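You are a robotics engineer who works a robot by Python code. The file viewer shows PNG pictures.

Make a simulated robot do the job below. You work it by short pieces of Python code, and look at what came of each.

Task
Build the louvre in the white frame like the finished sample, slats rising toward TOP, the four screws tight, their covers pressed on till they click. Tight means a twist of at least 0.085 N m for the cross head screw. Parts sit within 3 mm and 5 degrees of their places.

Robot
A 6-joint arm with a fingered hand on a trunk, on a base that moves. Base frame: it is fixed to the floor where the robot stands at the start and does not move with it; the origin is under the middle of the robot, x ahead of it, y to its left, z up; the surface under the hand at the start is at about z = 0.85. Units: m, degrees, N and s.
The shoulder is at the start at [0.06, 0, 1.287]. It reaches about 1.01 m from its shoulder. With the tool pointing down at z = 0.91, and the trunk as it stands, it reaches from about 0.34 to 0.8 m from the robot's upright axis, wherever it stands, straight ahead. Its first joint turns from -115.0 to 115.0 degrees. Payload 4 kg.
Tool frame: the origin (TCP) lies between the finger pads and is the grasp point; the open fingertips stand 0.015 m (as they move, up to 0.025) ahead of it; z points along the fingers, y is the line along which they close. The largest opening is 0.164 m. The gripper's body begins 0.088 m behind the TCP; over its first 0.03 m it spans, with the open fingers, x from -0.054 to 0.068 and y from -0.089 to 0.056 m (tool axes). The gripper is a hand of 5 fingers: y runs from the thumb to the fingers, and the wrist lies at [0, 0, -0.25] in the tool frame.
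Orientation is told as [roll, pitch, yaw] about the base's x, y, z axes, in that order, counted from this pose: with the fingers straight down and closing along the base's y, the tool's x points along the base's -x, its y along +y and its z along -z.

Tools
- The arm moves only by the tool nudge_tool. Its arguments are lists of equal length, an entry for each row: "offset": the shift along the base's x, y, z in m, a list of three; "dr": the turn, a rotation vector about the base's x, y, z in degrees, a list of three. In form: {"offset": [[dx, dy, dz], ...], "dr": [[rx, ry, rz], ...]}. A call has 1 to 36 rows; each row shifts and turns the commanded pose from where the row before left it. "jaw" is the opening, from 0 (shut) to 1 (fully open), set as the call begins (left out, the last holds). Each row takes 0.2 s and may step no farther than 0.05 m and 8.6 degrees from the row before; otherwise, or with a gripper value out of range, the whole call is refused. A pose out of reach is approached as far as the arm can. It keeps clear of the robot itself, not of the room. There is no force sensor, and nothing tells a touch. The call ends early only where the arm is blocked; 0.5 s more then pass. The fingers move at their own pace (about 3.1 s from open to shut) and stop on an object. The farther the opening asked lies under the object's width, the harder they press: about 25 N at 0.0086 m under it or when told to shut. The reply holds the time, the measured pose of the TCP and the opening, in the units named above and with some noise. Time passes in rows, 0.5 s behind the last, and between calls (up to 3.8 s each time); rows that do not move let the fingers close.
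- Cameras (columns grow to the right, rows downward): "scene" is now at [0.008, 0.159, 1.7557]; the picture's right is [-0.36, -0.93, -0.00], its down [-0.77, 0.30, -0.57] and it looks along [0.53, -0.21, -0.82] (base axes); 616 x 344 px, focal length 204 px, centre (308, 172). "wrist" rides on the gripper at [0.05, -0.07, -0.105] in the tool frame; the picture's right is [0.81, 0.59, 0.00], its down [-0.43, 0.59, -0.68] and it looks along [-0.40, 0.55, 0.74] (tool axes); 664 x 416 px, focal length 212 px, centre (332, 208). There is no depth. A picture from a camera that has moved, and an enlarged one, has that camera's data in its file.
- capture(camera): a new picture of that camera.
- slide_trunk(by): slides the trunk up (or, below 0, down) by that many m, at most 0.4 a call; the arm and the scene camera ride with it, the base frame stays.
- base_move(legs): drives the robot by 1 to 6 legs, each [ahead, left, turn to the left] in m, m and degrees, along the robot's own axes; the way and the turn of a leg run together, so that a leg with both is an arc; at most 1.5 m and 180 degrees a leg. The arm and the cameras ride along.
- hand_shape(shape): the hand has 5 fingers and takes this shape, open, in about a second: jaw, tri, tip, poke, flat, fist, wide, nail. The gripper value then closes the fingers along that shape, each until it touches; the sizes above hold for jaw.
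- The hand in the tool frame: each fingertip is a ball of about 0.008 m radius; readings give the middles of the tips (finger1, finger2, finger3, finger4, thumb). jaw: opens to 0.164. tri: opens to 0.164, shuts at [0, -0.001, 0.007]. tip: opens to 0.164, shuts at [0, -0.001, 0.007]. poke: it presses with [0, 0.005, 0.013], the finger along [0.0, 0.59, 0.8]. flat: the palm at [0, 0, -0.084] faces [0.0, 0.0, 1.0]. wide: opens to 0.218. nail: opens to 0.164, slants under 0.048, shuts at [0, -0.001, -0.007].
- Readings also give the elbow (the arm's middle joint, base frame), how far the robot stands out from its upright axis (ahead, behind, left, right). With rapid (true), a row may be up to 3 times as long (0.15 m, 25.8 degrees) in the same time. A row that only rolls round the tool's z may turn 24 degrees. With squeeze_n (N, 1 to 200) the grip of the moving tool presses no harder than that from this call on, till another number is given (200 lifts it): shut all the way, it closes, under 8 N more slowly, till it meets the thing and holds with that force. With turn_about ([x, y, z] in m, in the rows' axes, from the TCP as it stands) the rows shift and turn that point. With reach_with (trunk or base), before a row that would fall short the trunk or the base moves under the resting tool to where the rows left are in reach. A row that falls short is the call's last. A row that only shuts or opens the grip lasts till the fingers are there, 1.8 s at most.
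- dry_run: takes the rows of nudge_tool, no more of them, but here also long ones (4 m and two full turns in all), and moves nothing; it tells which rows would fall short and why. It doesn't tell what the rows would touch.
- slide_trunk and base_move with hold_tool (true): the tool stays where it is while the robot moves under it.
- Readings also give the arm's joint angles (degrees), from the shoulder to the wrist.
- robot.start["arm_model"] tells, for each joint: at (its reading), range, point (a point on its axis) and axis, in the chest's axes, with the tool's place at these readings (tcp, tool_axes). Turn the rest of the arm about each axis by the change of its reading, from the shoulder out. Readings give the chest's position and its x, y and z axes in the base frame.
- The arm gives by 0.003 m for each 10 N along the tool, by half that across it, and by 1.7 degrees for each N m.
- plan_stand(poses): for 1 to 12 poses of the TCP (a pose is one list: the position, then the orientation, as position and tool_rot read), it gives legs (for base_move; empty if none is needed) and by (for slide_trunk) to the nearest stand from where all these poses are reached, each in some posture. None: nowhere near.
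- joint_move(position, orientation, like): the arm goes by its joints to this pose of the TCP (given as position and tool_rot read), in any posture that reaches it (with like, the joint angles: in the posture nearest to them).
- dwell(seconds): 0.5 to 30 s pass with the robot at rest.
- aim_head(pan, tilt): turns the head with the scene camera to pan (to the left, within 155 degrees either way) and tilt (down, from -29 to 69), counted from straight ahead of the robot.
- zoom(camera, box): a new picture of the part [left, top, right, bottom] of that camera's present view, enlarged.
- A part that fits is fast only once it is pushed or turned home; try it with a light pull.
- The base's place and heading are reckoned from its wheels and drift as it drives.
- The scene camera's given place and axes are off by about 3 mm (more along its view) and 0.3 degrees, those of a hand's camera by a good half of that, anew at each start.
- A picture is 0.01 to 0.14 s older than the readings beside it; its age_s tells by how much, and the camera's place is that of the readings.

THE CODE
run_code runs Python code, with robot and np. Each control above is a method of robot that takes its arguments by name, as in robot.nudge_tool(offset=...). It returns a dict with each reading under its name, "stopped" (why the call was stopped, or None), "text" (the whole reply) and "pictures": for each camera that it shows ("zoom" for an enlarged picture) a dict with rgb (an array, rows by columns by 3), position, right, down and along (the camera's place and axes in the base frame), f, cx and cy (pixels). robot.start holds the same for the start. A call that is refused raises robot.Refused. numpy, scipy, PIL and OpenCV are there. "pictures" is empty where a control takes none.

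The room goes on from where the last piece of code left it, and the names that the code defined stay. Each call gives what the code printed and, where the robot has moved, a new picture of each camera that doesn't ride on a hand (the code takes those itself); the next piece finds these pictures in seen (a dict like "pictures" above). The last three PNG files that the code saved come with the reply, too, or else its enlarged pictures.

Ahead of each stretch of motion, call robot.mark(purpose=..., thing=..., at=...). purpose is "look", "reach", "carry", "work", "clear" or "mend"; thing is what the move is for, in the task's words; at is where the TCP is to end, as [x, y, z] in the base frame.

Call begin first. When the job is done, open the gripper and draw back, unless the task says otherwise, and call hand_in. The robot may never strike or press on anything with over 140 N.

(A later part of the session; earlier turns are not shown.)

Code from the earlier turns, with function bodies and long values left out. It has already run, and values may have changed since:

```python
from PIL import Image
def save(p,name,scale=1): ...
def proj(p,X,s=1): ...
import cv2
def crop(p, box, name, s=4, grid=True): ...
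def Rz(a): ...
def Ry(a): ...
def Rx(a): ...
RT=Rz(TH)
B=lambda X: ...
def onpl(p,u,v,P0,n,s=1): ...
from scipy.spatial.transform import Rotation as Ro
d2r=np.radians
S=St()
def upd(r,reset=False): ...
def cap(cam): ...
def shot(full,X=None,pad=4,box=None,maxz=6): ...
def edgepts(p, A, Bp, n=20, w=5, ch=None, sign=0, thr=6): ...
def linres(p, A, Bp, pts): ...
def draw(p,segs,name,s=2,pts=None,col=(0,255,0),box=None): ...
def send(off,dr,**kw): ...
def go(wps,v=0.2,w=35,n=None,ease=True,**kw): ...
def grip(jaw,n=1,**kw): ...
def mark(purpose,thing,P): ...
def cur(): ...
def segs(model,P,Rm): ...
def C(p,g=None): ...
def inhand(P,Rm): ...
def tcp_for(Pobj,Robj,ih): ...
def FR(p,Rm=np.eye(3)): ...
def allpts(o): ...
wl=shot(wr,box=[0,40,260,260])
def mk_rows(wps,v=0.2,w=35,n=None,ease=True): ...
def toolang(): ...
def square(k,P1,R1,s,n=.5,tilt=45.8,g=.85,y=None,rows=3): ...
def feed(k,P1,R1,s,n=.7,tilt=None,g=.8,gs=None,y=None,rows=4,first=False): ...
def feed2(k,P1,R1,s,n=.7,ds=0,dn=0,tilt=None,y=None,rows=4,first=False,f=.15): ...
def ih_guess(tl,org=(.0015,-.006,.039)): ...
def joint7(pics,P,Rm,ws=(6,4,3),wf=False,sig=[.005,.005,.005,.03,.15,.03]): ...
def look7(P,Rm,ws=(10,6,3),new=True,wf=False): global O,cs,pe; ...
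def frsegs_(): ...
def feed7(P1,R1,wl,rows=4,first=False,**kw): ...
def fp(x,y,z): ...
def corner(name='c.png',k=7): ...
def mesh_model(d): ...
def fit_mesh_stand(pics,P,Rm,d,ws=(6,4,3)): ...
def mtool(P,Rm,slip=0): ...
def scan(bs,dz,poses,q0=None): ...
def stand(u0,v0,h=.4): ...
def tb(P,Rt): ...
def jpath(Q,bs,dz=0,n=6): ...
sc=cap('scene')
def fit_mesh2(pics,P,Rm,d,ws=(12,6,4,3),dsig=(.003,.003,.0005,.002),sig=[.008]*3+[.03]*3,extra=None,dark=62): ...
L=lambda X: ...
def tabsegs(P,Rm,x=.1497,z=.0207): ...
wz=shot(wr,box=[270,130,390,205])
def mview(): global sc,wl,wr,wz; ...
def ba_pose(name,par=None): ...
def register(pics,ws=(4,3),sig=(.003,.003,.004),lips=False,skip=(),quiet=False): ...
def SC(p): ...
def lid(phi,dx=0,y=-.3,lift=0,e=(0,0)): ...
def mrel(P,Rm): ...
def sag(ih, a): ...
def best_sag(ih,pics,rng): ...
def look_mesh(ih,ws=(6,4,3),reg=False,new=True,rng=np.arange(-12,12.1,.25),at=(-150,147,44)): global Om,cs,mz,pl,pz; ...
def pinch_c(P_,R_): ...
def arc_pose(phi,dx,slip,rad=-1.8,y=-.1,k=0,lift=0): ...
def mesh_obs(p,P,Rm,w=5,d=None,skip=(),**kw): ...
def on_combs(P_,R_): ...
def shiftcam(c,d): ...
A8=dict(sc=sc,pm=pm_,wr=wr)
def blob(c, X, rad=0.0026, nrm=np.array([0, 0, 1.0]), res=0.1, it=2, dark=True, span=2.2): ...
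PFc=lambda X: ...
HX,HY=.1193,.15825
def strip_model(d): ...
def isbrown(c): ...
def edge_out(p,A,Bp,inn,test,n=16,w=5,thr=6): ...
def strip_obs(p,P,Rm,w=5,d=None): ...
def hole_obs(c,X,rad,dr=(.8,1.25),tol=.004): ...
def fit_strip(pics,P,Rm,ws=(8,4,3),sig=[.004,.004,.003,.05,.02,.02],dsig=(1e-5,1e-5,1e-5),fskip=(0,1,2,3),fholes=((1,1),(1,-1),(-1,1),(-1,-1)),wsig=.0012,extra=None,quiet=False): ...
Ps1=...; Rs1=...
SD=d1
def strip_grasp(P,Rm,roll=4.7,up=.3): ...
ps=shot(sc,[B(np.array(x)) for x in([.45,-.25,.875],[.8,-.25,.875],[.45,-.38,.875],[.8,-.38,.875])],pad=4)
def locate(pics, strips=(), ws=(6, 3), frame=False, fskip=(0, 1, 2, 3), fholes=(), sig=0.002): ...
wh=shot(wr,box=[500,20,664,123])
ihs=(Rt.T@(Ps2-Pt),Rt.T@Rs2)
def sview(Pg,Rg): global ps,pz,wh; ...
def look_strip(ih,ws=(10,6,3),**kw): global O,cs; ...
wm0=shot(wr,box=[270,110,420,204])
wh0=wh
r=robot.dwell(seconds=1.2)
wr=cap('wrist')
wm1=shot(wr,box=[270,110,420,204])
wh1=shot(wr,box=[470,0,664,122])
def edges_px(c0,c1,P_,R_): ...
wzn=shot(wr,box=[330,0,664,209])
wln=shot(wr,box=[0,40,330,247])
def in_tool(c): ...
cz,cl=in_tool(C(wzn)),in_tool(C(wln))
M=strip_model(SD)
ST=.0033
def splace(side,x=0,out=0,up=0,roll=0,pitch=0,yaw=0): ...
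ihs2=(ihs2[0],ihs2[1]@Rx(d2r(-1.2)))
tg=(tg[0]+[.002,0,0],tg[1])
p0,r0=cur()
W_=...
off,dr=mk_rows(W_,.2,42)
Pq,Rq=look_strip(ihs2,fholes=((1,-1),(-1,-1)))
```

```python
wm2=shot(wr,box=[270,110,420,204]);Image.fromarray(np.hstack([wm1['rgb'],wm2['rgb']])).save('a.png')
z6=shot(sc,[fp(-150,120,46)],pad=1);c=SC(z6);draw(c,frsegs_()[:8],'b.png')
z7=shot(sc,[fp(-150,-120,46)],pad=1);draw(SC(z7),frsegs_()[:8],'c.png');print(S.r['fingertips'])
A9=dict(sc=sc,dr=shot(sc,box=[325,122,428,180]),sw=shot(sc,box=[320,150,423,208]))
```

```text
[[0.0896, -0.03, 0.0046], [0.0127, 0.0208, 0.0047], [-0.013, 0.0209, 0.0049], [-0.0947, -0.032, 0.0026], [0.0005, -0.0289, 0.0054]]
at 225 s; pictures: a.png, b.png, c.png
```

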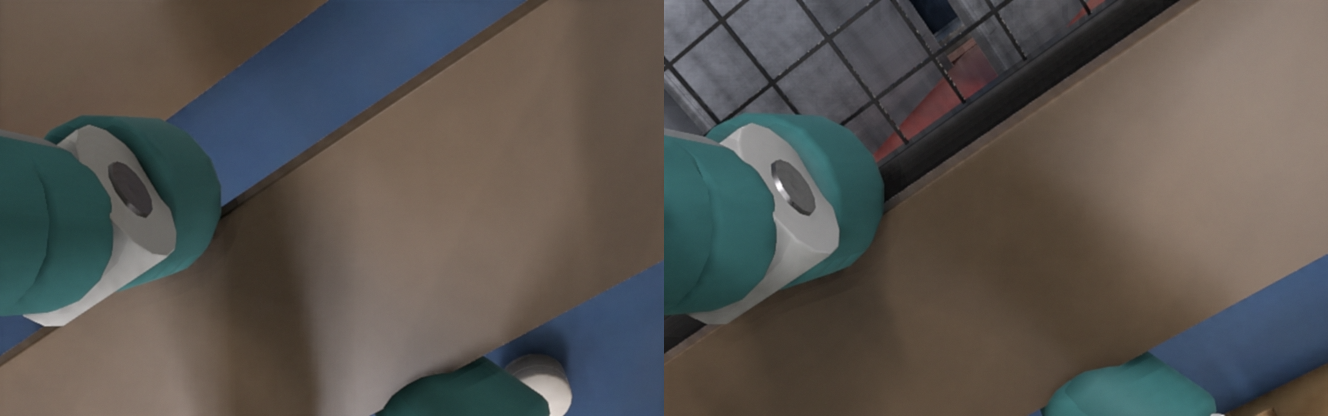

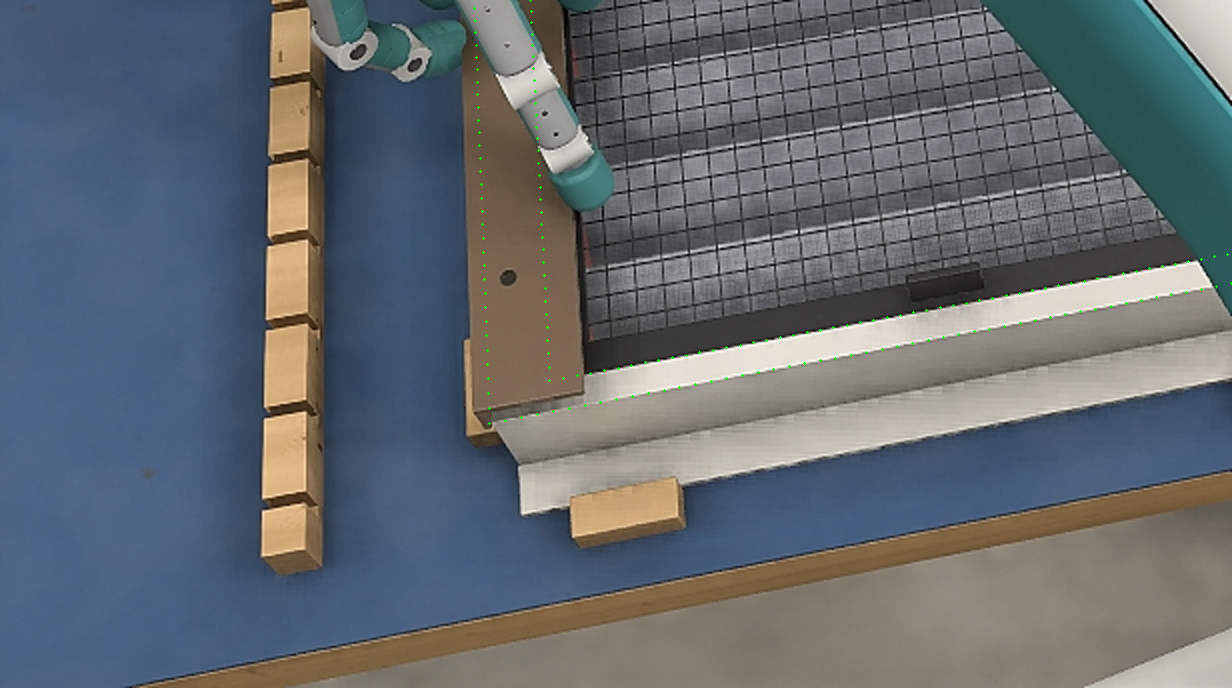

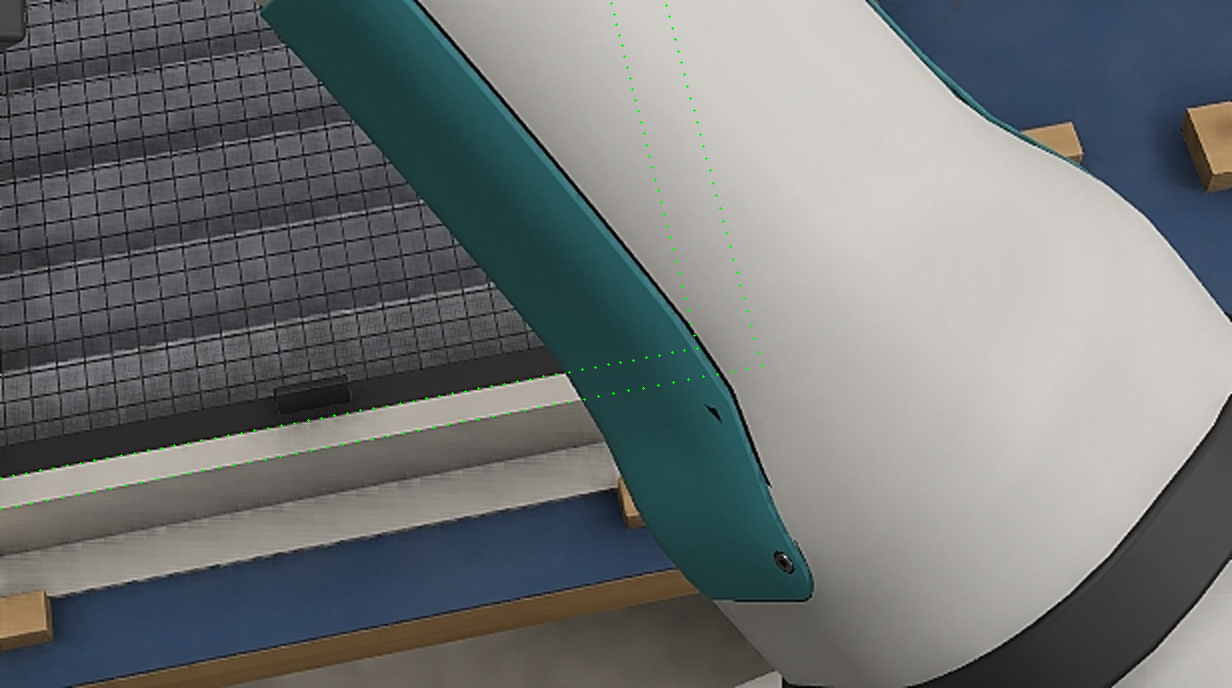

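```python
c=SC(z6);A_,B_=fp(-169,169.6,40),fp(-169,169.6,6);q=edgepts(c,A_,B_,n=12,w=5,ch=[.2,.3,.5]);print(linres(c,A_,B_,q).round(2))
crop(c,(225,185,305,265),'a.png',10)
im=np.array(Image.open('a.png'))
for X in np.linspace(fp(-169,169.6,46.2),fp(-169,169.6,0),12): u=(proj(c,X)-[225,185])*10;cv2.circle(im,(int(u[0]),int(u[1])),2,(0,255,0),-1)
Image.fromarray(im).save('a.png')
c8=SC(A8['pm']);dF=(S.FP,S.FRm);q8=edgepts(c8,A_+B(np.array([.0017,0,0])),B_+B(np.array([.0017,0,0])),n=12,w=5,ch=[.2,.3,.5]);print(linres(c8,A_+B(np.array([.0017,0,0])),B_+B(np.array([.0017,0,0])),q8).round(2))
_so=strip_obs
def strip_obs(p,P,Rm,w=5,d=None): return [(j,q) for j,q in _so(p,P,Rm,w,d) if j not in S.sskip.get(p['cam'],())]
S.sskip={'wrist':(2,),'scene':(2,)}
def tips_c(P_,R_):
    t=np.array(S.r['fingertips']);m=(t[1]+t[2])/4+t[4]/2;d=R_.T@(S.P+S.R@m-P_)
    return np.array([d[1]/.001,(d[2]+.001)/.002,(Ro.from_matrix((S.R@ihs2[1]).T@R_).as_rotvec()[0])/.02])
Pq,Rq,d_,cs,O=fit_strip([SC(ps),SC(z6),C(wr),C(wz),C(wl)],Pq,Rq,ws=(6,3),fholes=(),extra=tips_c)
```

```text
[ 0.11 -0.35 -0.28 -0.3  -0.3  -0.29 -0.3  -0.3  -0.33 -0.34 -0.34 -0.35]
[-0.23 -0.11 -0.09 -0.1  -0.13 -0.11 -0.09 -0.08 -0.08 -0.08 -0.02  0.  ]
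   scene strip 48 0.08 frame 45 0.04 holes [ 0.1 -0.1] []
   scene strip 32 0.07 frame 36 0.05 holes [-0.1  0. ] []
   wrist strip 22 0.09 frame 16 0.25 holes [] []
   wrist strip 15 0.12 frame 0 None holes [] []
   wrist strip 4 0.13 frame 15 0.11 holes [] []
   dims [337.82  39.29  -5.27] shifts [ 0.5 -0.   0.3  0.4  0.3  0.1 -0.1  0.  -0.1 -0.2 -0.9  0.2] sd [ 0.78  0.71  1.26 15.82  3.17  2.21]
   rel frame [ -3.5 152.4  66.3] [  0.04   0.05 179.99] holes [115.78 157.67  66.41] [-122.82  157.71   66.2 ]
at 225 s; pictures: a.png
```

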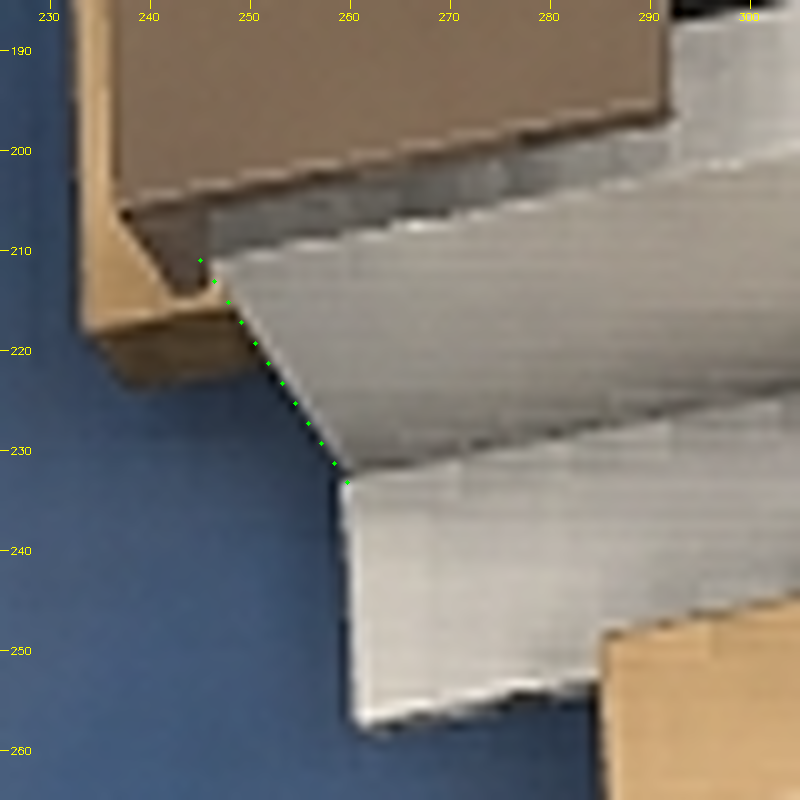

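```python
RFt=RT.T@S.FRm;p0,r0=cur();d=RFt@np.array([3.3,3.2,-13.2])/1000;ihs3=inhand(Pq,Rq)
go([(p0+d*[.8,1,.1],r0),(p0+d,r0)],n=5)
def look_strip(ih,side=1,ws=(6,3),**kw):
    global cs,O,z6
    Pg,Rg=S.P+S.R@ih[0],S.R@ih[1];sview(Pg,Rg);z6=shot(sc,[fp(-130,side*140,48)],pad=1)
    P_,R_,d_,cs,O=fit_strip([SC(ps),SC(z6),C(wr),C(wz),C(wl)],Pg,Rg,ws=ws,**kw)
    c=SC(z6);A_,B_=fp(-169,side*169.6,24),fp(-169,side*169.6,6);q=edgepts(c,A_,B_,n=8,w=4,ch=[.2,.3,.5])
    if len(q): print('   corner res raw',np.median(linres(c,A_,B_,q)).round(2),'adj',np.median(linres(cs[1],A_,B_,q)).round(2))
    draw(cs[0],segs(strip_model(SD),P_,R_),'a.png',pts=allpts([O[0]]));draw(cs[2],segs(strip_model(SD),P_,R_)+frsegs_()[4:],'b.png',pts=allpts([O[2]]))
    q=proj(c,fp(-145,side*155,46)).astype(int);crop(c,(q[0]-45,q[1]-50,q[0]+45,q[1]+45),'c.png',9,grid=False)
    return P_,R_
Pq,Rq=look_strip(ihs3,fholes=(),extra=tips_c)
```

```text
t 225.7 stopped None | TCP(table) [0.6317 0.1247 0.9088] cmd-meas mm [3.2 2.1 0.1] rot err [ 0.14 -0.49  0.06] w 0.0431 q [-27.  55.   0.  88.  -3.  41. -51.] chest z 1.2872
   scene strip 49 0.11 frame 42 0.04 holes [-0.   0.1] []
   scene strip 31 0.15 frame 32 0.06 holes [0.  0.1] []
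   wrist strip 21 0.08 frame 15 0.28 holes [] []
   wrist strip 14 0.08 frame 0 None holes [] []
   wrist strip 4 0.15 frame 13 0.08 holes [] []
   dims [337.82  39.29  -5.27] shifts [ 0.7 -0.4  0.5  0.4  0.5  0.2 -0.1  0.  -0.  -0.1 -0.6  0.1] sd [ 0.78  0.72  1.26 15.92  3.16  2.14]
   rel frame [  0.1 154.2  54. ] [  0.13   0.04 179.9 ] holes [119.39 159.31  54.11] [-119.21  159.73   53.95]
   corner res raw -0.26 adj 0.68
at 226 s; pictures: scene, a.png, b.png, c.png
```

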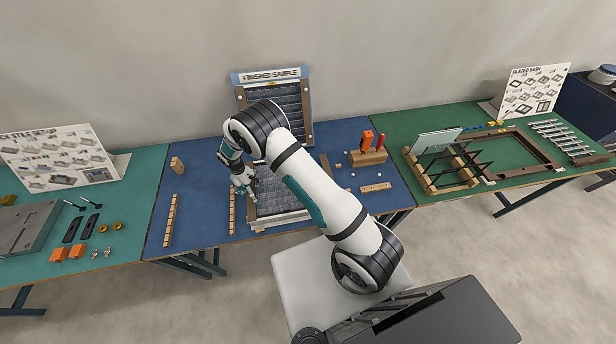

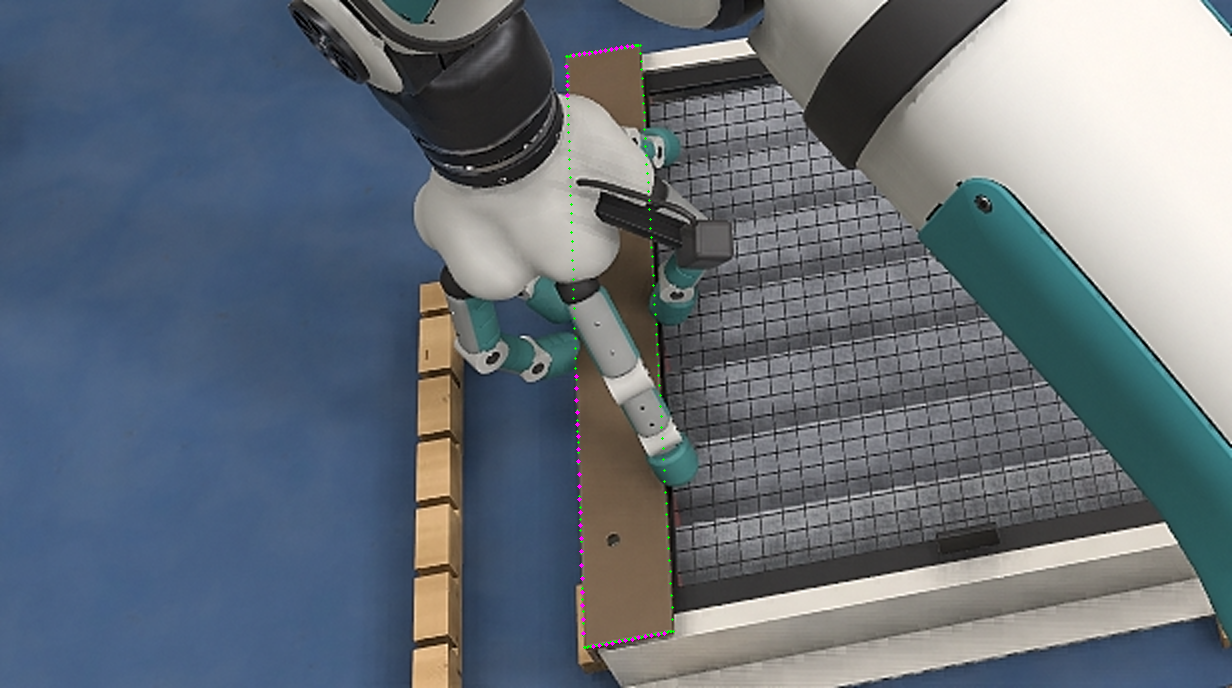

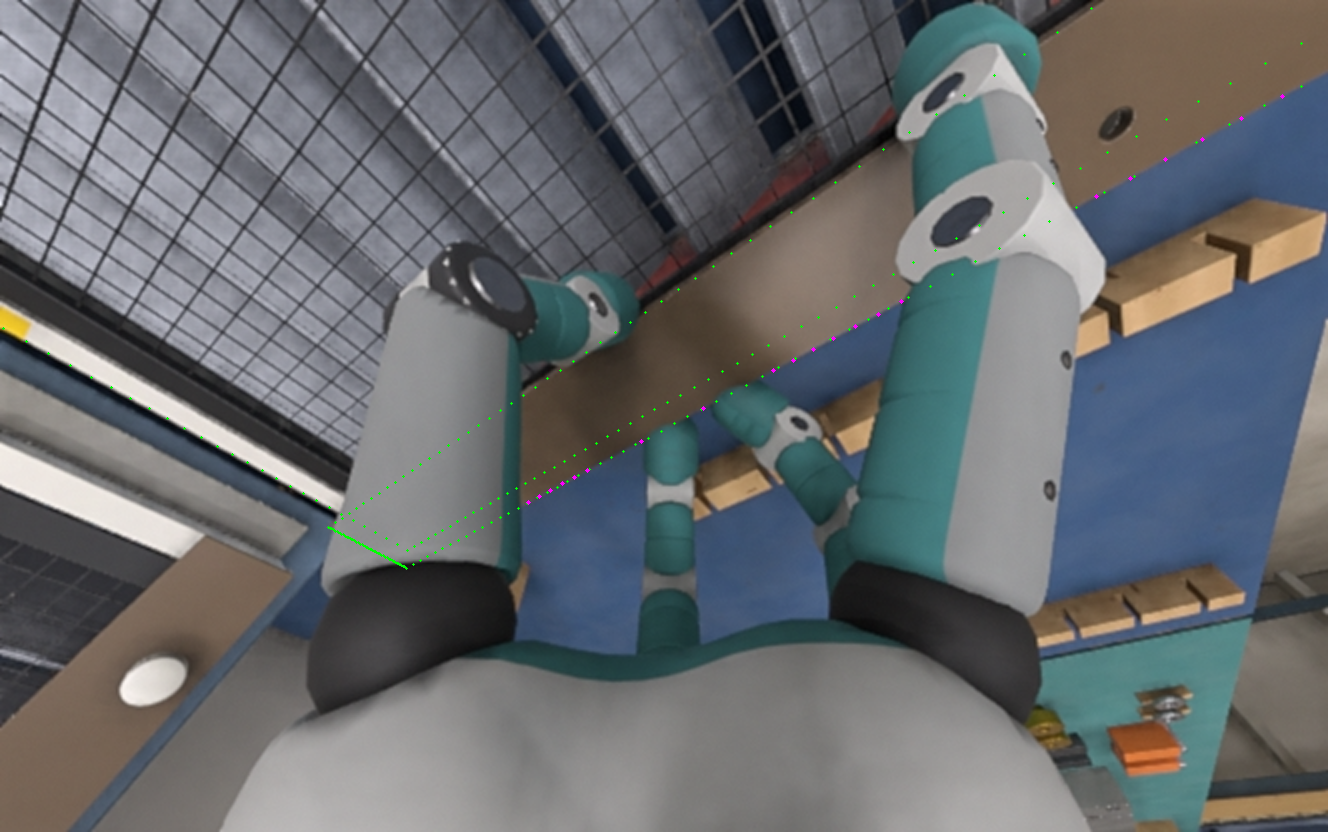

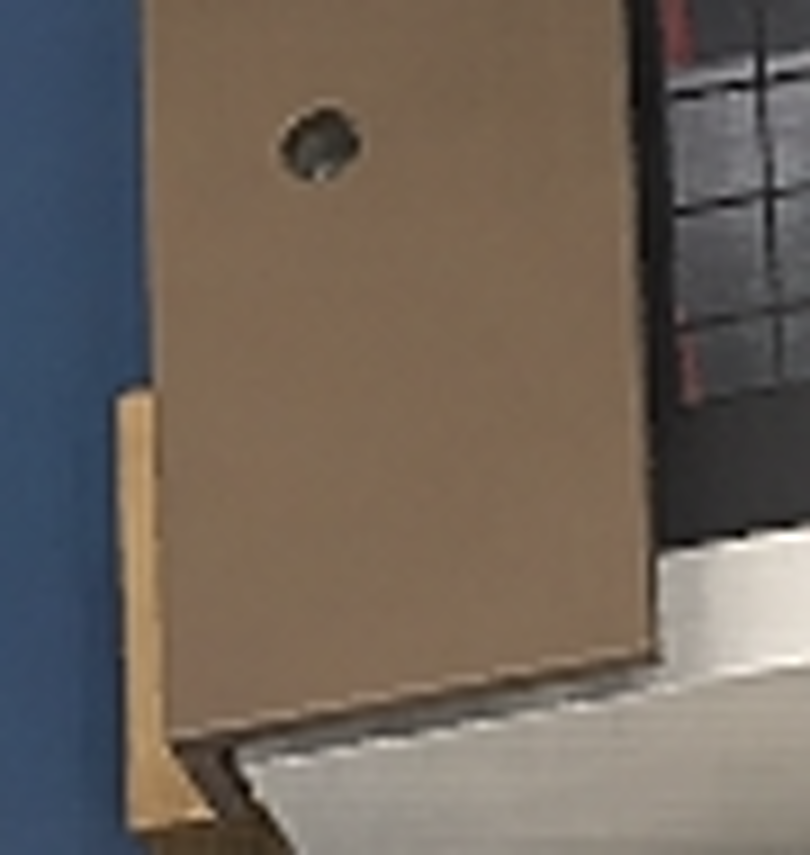

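```python
p0,r0=cur();d=RFt@np.array([0,-.7,-3.4])/1000;ihs3=inhand(Pq,Rq)
go([(p0+d,Rz(d2r(.05))@r0)],n=2)
Pq,Rq=look_strip(ihs3,fholes=(),extra=tips_c);print(S.r['fingertips']);wh=shot(wr,box=[505,25,616,95]);save(wh,'a.png',2)
```

```text
t 226.4 stopped None | TCP(table) [0.6319 0.1244 0.9083] cmd-meas mm [ 2.9  1.7 -2.8] rot err [ 0.34 -0.29  0.3 ] w 0.0432 q [-27.  55.   0.  88.  -4.  41. -50.] chest z 1.2878
   scene strip 49 0.08 frame 43 0.04 holes [] []
   scene strip 31 0.13 frame 32 0.04 holes [-0.   0.1] []
   wrist strip 20 0.12 frame 14 0.3 holes [] []
   wrist strip 14 0.13 frame 0 None holes [] []
   wrist strip 5 0.08 frame 13 0.11 holes [] []
   dims [337.82  39.29  -5.27] shifts [ 0.4 -1.   0.6  0.6  0.5  0.5 -0.1  0.  -0.1 -0.1 -1.   0.2] sd [ 0.77  0.73  1.27 15.98  3.18  2.17]
   rel frame [  0.2 154.6  53.7] [  0.39   0.13 179.85] holes [119.52 159.58  53.95] [-119.07  160.22   53.42]
   corner res raw -0.17 adj 1.27
[[0.0896, -0.03, 0.0046], [0.0127, 0.0208, 0.0047], [-0.013, 0.0209, 0.0049], [-0.0947, -0.032, 0.0026], [-0.0004, -0.0278, 0.0057]]
at 226 s; pictures: scene, b.png, c.png, a.png
```

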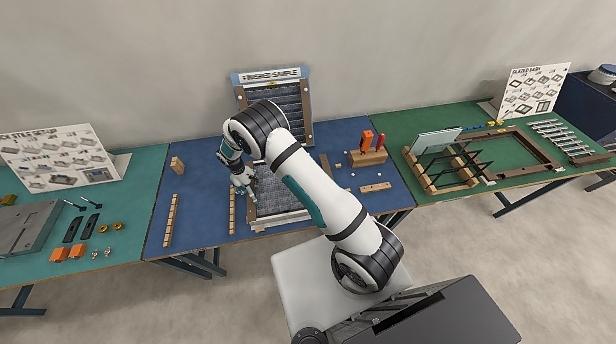

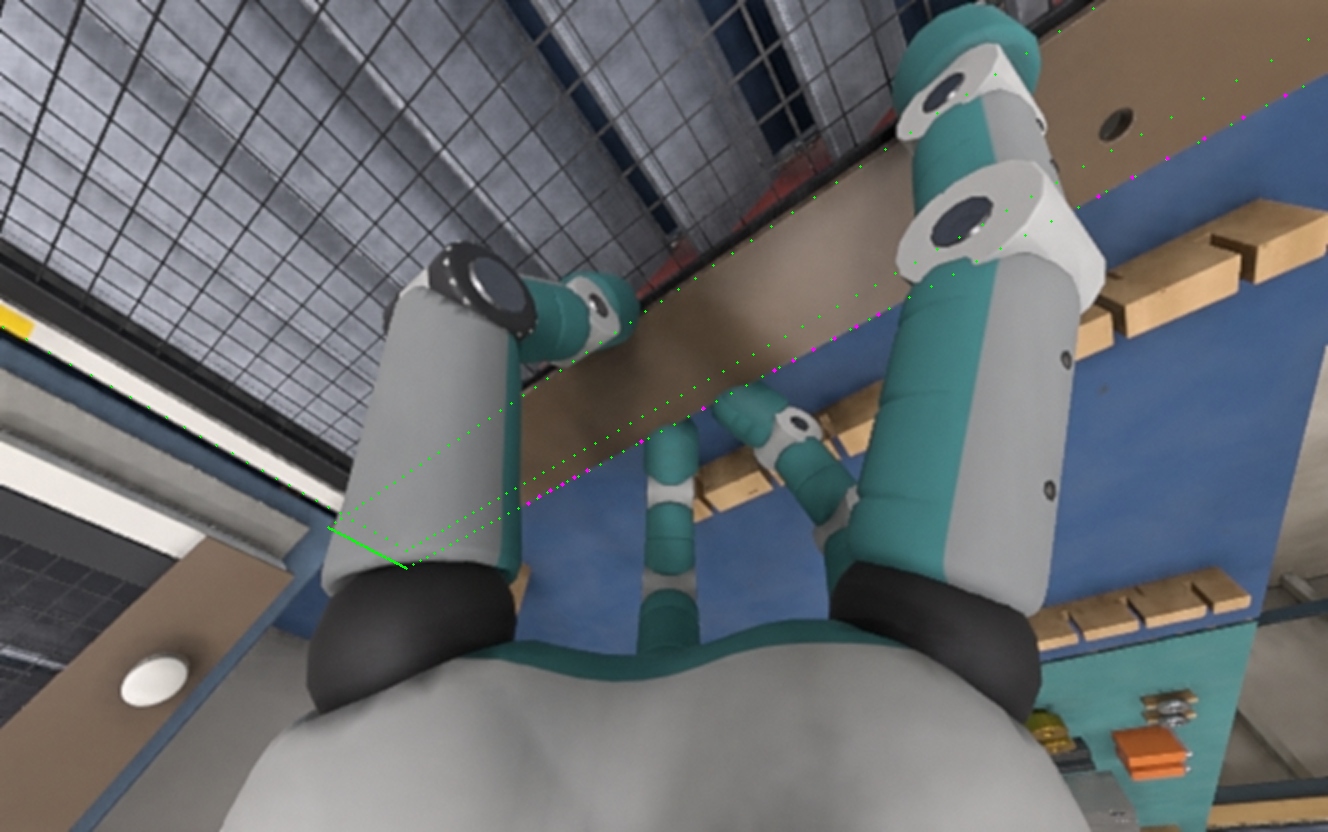

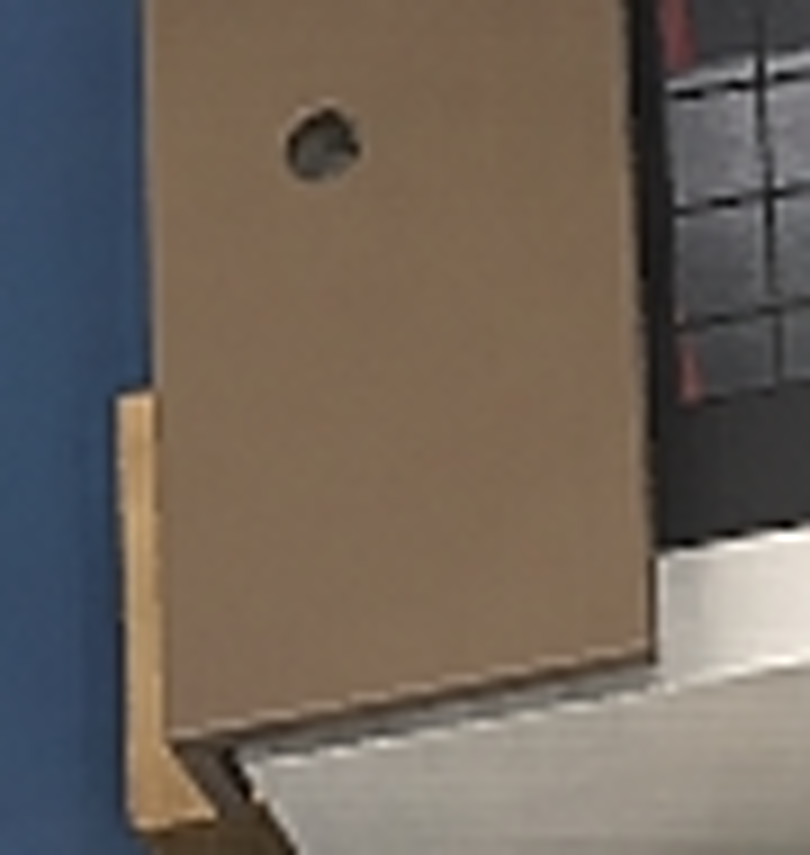

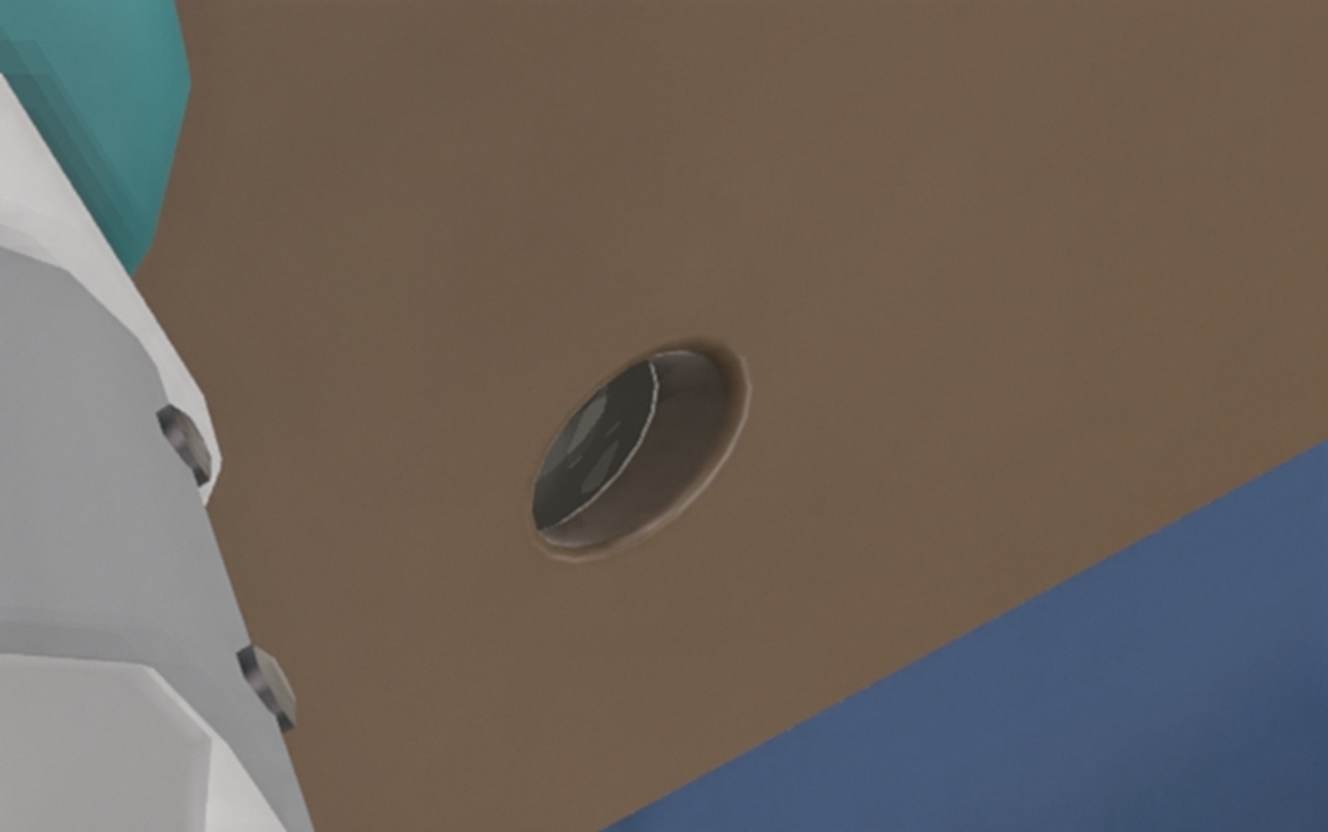

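```python
p0,r0=cur();d=RFt@np.array([-.2,-1.0,2.7])/1000
go([(p0+d,r0)],n=1)
mark('clear','outer strip on the frame',cur()[0]);r=grip(.32,n=2);print(r['fingertips'])
Pl,Rl=splace(1)
def flat_c(P_,R_): e=Ro.from_matrix(S.FRm.T@R_).as_euler('xyz');return np.array([(P_[2]-S.FP[2]-.0462-ST)/.0002,e[0]/.001,e[1]/.0005])
Pq,Rq=look_strip(inhand(Pl,Rl),fholes=(),extra=flat_c,wsig=.002);wh=shot(wr,box=[505,25,616,95]);save(wh,'a.png',2)
```

```text
t 226.7 stopped None | TCP(table) [0.6318 0.1244 0.9083] cmd-meas mm [ 2.8  0.7 -0.1] rot err [ 0.34 -0.29  0.3 ] w 0.0432 q [-27.  55.   0.  88.  -4.  41. -50.] chest z 1.2876
t 228.3 stopped None | TCP(table) [0.6311 0.1243 0.9077] cmd-meas mm [3.6 0.8 0.5] rot err [ 0.34 -0.29  0.1 ] w 0.0544 q [-27.  55.   0.  88.  -4.  41. -51.] chest z 1.2876
[[0.0936, -0.0305, 0.0032], [0.0166, 0.026, 0.0058], [-0.0174, 0.0266, 0.0054], [-0.0972, -0.0326, 0.0024], [0.0001, -0.034, 0.006]]
   scene strip 49 0.15 frame 46 0.04 holes [] []
   scene strip 35 0.1 frame 32 0.03 holes [] []
   wrist strip 25 0.12 frame 16 0.29 holes [] []
   wrist strip 18 0.05 frame 0 None holes [] []
   wrist strip 7 0.13 frame 13 0.12 holes [] []
   dims [337.82  39.29  -5.27] shifts [-0.1 -2.3  0.7  0.7  0.1 -0.2  0.  -0.   0.   0.   0.1  0.1] sd [0.31 0.86 0.2  1.   0.49 1.81]
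   rel frame [  0.3 153.2  49.5] [ -0.     0.   179.96] holes [119.59 158.42  49.52] [-119.01  158.61   49.51]
   corner res raw -0.22 adj -0.4
at 228 s; pictures: scene, b.png, c.png, a.png
```

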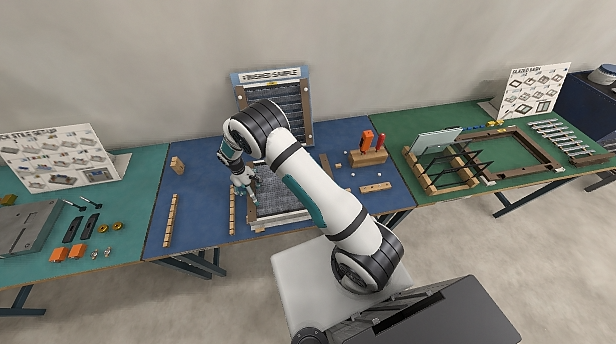

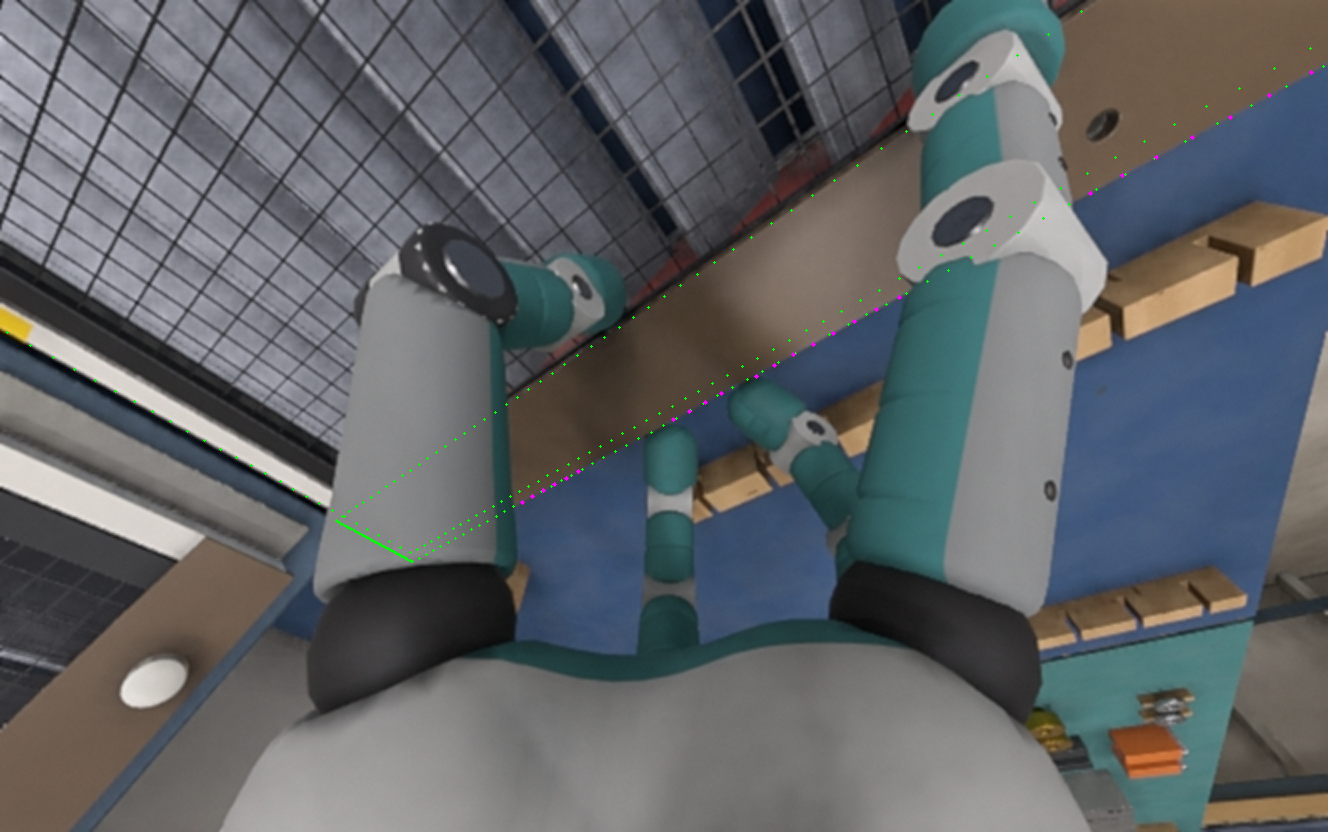

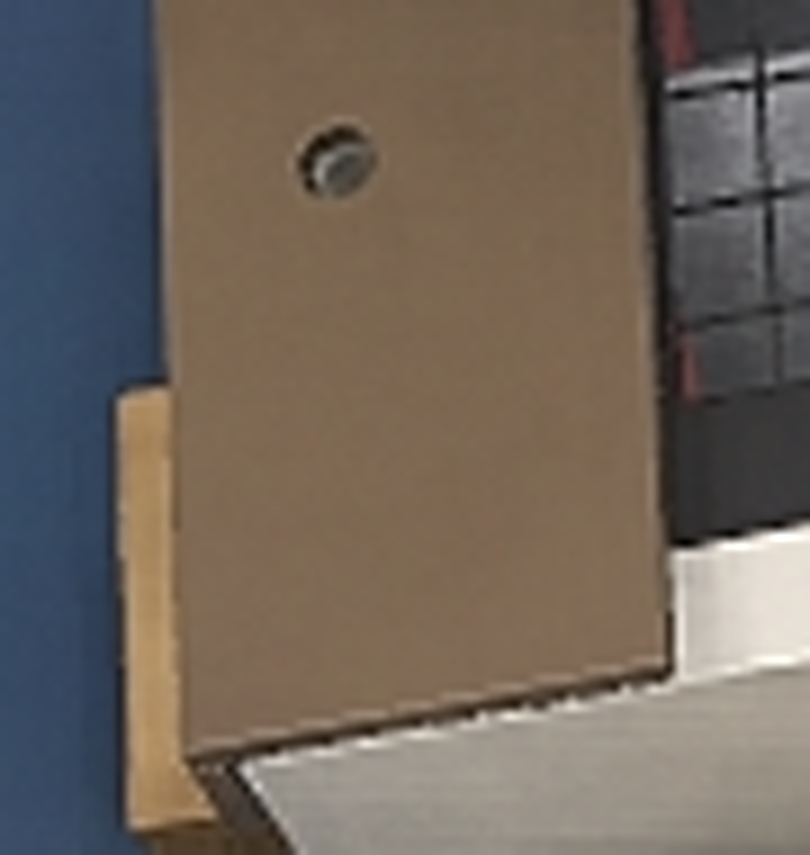

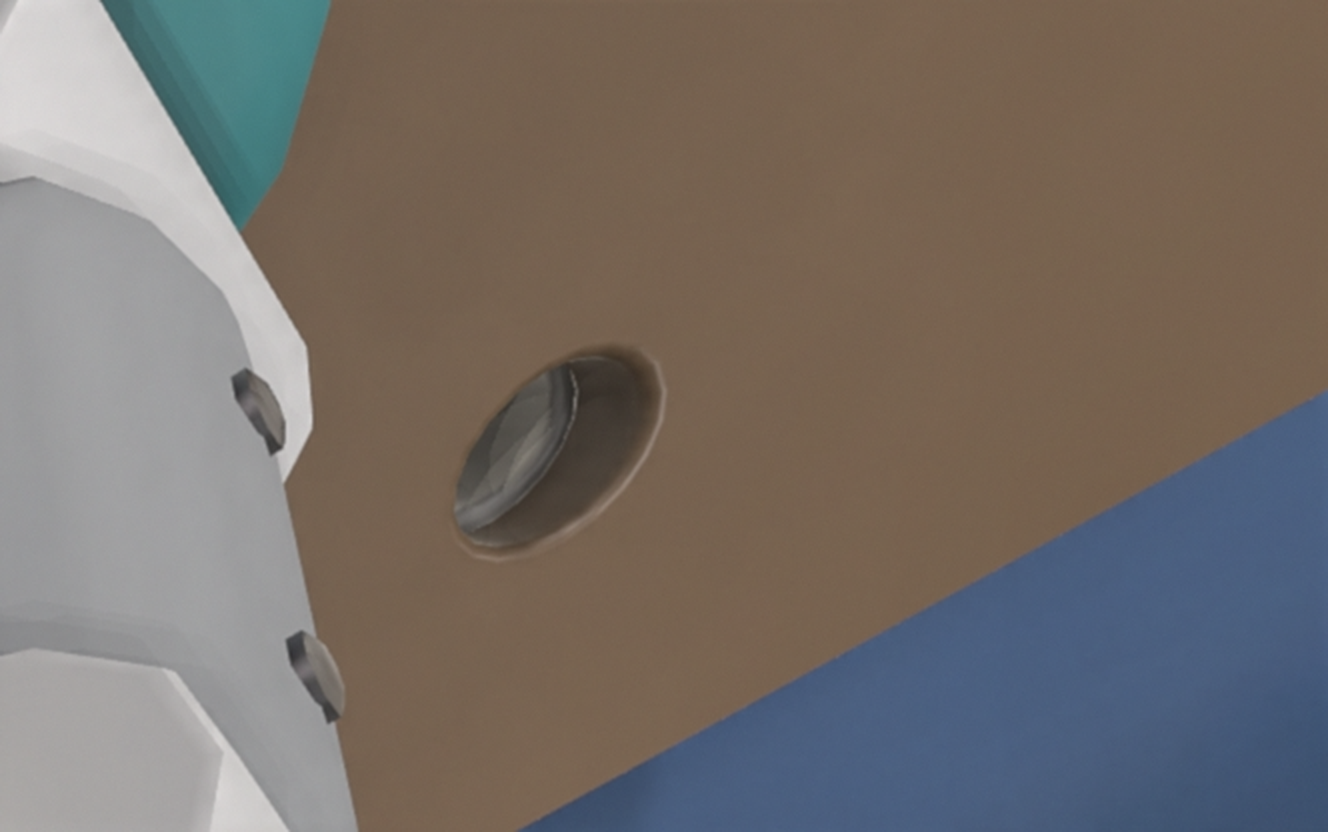

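```python
SL_left=(Pq,Rq)
Pg,Rg=strip_grasp(Ps1,Rs1);tg=tb(Pg,Rg);tg=(tg[0]+[.003,0,0],tg[1]);p0,r0=cur()
mark('reach','inner brown strip',tg[0])
W_=[(p0+[0,0,.022],r0),([.628,.06,.95],Rz(d2r(-25))@r0),([.626,-.09,.957],Rz(d2r(-95))@r0),([.626,-.235,.945],Rz(d2r(12))@tg[1]),(tg[0]+[0,.002,.035],tg[1]),(tg[0]+[0,0,.012],tg[1]),tg]
off,dr=mk_rows(W_,.2,44);print(len(off));send(off,dr,jaw=.335)
mview();S.sskip={};Pt,Rt=locate([C(wr),C(wz),C(wl)],[(Ps1,Rs1)],frame=True,fskip=(0,1,2,3,5,6))
print([(Rs1.T@(Pt+Rt@np.array(t)-Ps1)*1000).round(1) for t in S.r['fingertips']]);draw(C(wr),segs(strip_model(SD),Ps1,Rs1)+frsegs_(),'b.png')
```

```text
27
t 234.8 stopped None | TCP(table) [ 0.6231 -0.2828  0.8778] cmd-meas mm [3.5 1.  0.3] rot err [-0.08  0.14 -0.  ] w 0.055 q [ 22.  48.   0. 112.  13.  21.  66.] chest z 1.2873
  n 138 true TCP [ 0.6231 -0.2824  0.8773] true-read [ 0.   0.4 -0.5] true-cmd [-3.5 -0.5 -0.8] sd [1.63 0.91 0.79 1.77 1.29 1.05]
[array([110.3,  30. ,  16.4]), array([ 20. , -31.6,  -5. ]), array([-21.5, -32.4,  -4.8]), array([-110.7,   31. ,   14.2]), array([-0.3, 32.5, -0.2])]
at 235 s; pictures: scene, b.png
```

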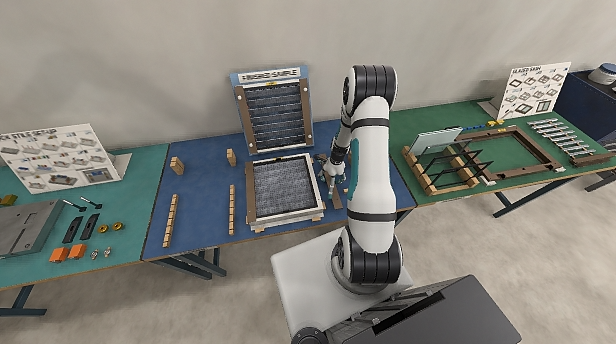

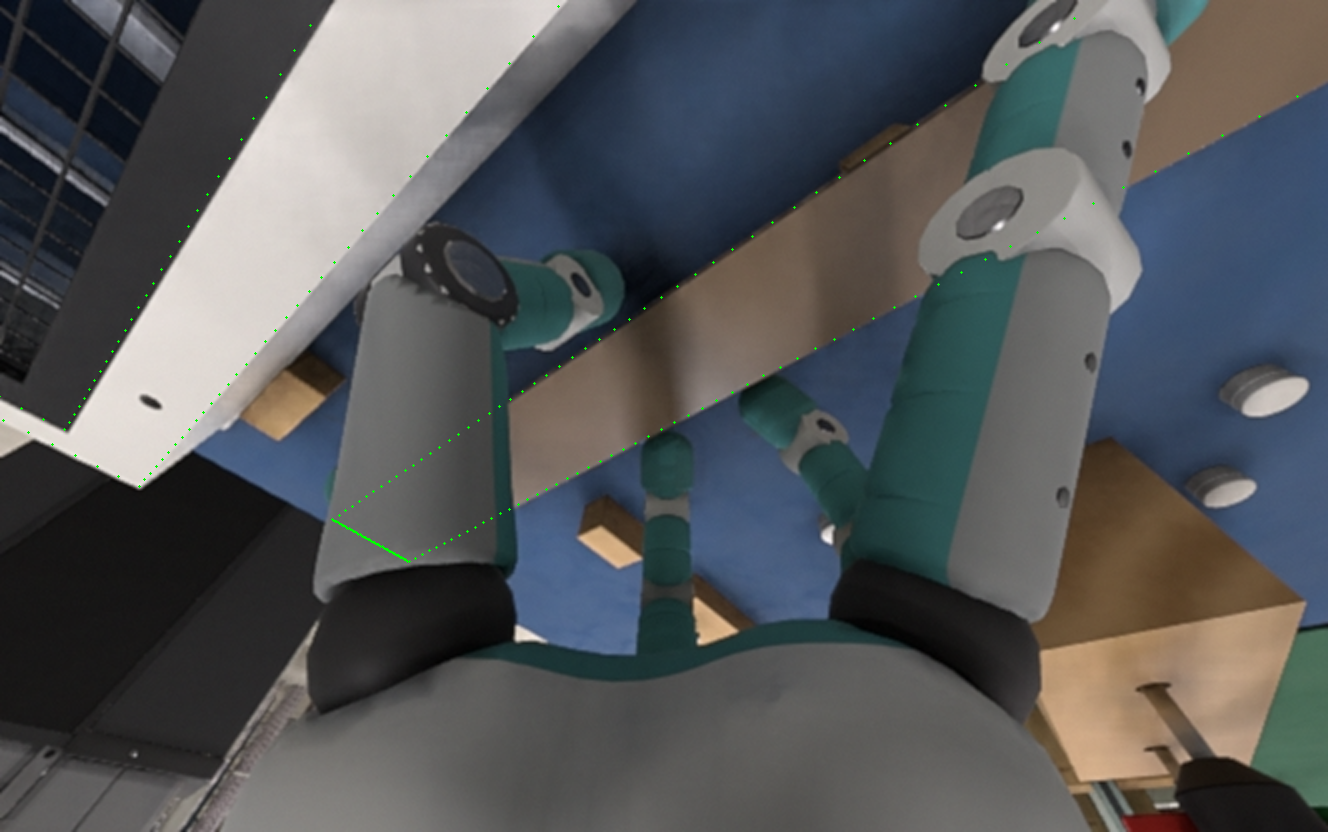

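```python
p0,r0=cur();go([(p0+[0,0,-.0007],r0)],n=1)
r=grip(.225,n=1,squeeze_n=18);mview();Pt,Rt=locate([C(wr),C(wz),C(wl)],[(Ps1,Rs1)],frame=True,fskip=(0,1,2,3,5,6))
tp=[(Rs1.T@(Pt+Rt@np.array(t)-Ps1)*1000).round(1) for t in S.r['fingertips']];print(tp)
ihs=ihs2=(Rt.T@(Ps1-Pt),Rt.T@Rs1)
if (Rs1.T@(Pt+Rt@np.array([0,-.0285,.0057])-Ps1))[2]<.0012:
    tg=tcp_for(*splace(-1,out=3,up=16),ihs);tg=(tg[0]+[.003,0,0],tg[1]);p0,r0=cur()
    mark('carry','inner strip onto the right side of the frame',tg[0]-[0,0,.012])
    go([(p0+[0,.003,.022],r0),([p0[0]+.002,p0[1]+.04,.927],r0),(tg[0]+[0,-.008,.004],tg[1]),tg],v=.1)
    S.sskip={'wrist':(),'scene':()};Pq,Rq=look_strip(ihs,side=-1,ws=(8,5,3),fholes=(),extra=tips_c)
```

```text
t 235.4 stopped None | TCP(table) [ 0.6237 -0.2818  0.8752] cmd-meas mm [ 2.8 -0.1  2.2] rot err [-0.08  0.14 -0.  ] w 0.055 q [ 22.  48.   0. 112.  13.  21.  66.] chest z 1.2873
t 236.5 stopped None | TCP(table) [ 0.6237 -0.2818  0.8748] cmd-meas mm [ 2.8 -0.1  2.6] rot err [-0.08  0.14 -0.  ] w 0.0421 q [ 22.  48.   0. 112.  13.  21.  66.] chest z 1.2873
  n 124 true TCP [ 0.624  -0.2805  0.8731] true-read [ 0.3  1.3 -1.7] true-cmd [-2.6  1.3 -4.3] sd [1.62 0.91 0.8  1.8  1.33 1.16]
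[array([108.6,  32.8,  11.3]), array([ 16.4, -24.1,  -7. ]), array([-14.5, -24.3,  -7.3]), array([-105.7,   30.8,    7.1]), array([ 0.5, 26.1, -3.8])]
t 238.5 stopped None | TCP(table) [ 0.6277 -0.1936  0.9144] cmd-meas mm [3.9 0.9 1.1] rot err [-0.24  0.13  0.09] w 0.0412 q [ 11.  42.   0. 115.  13.  23.  78.] chest z 1.2873
   scene strip 66 0.12 frame 33 0.09 holes [-0.1  0.1] []
   scene strip 43 0.07 frame 36 0.06 holes [-0.1 -0. ] []
   wrist strip 40 0.13 frame 10 0.02 holes [] []
   wrist strip 25 0.13 frame 0 None holes [] []
   wrist strip 12 0.19 frame 10 0.06 holes [] []
   dims [337.82  39.29  -5.27] shifts [ 0.2 -0.1 -0.3  0.2  0.6  0.1  0.   0.  -0.   0.1  0.1  0.1] sd [ 0.61  0.66  0.96 13.54  2.68  1.78]
   rel frame [  -0.4 -155.6   60.7] [ 0.34  0.13 -0.06] holes [-119.71 -160.73   60.97] [ 118.89 -160.97   60.41]
   corner res raw 0.68 adj 0.53
at 239 s; pictures: scene, a.png, b.png, c.png
```

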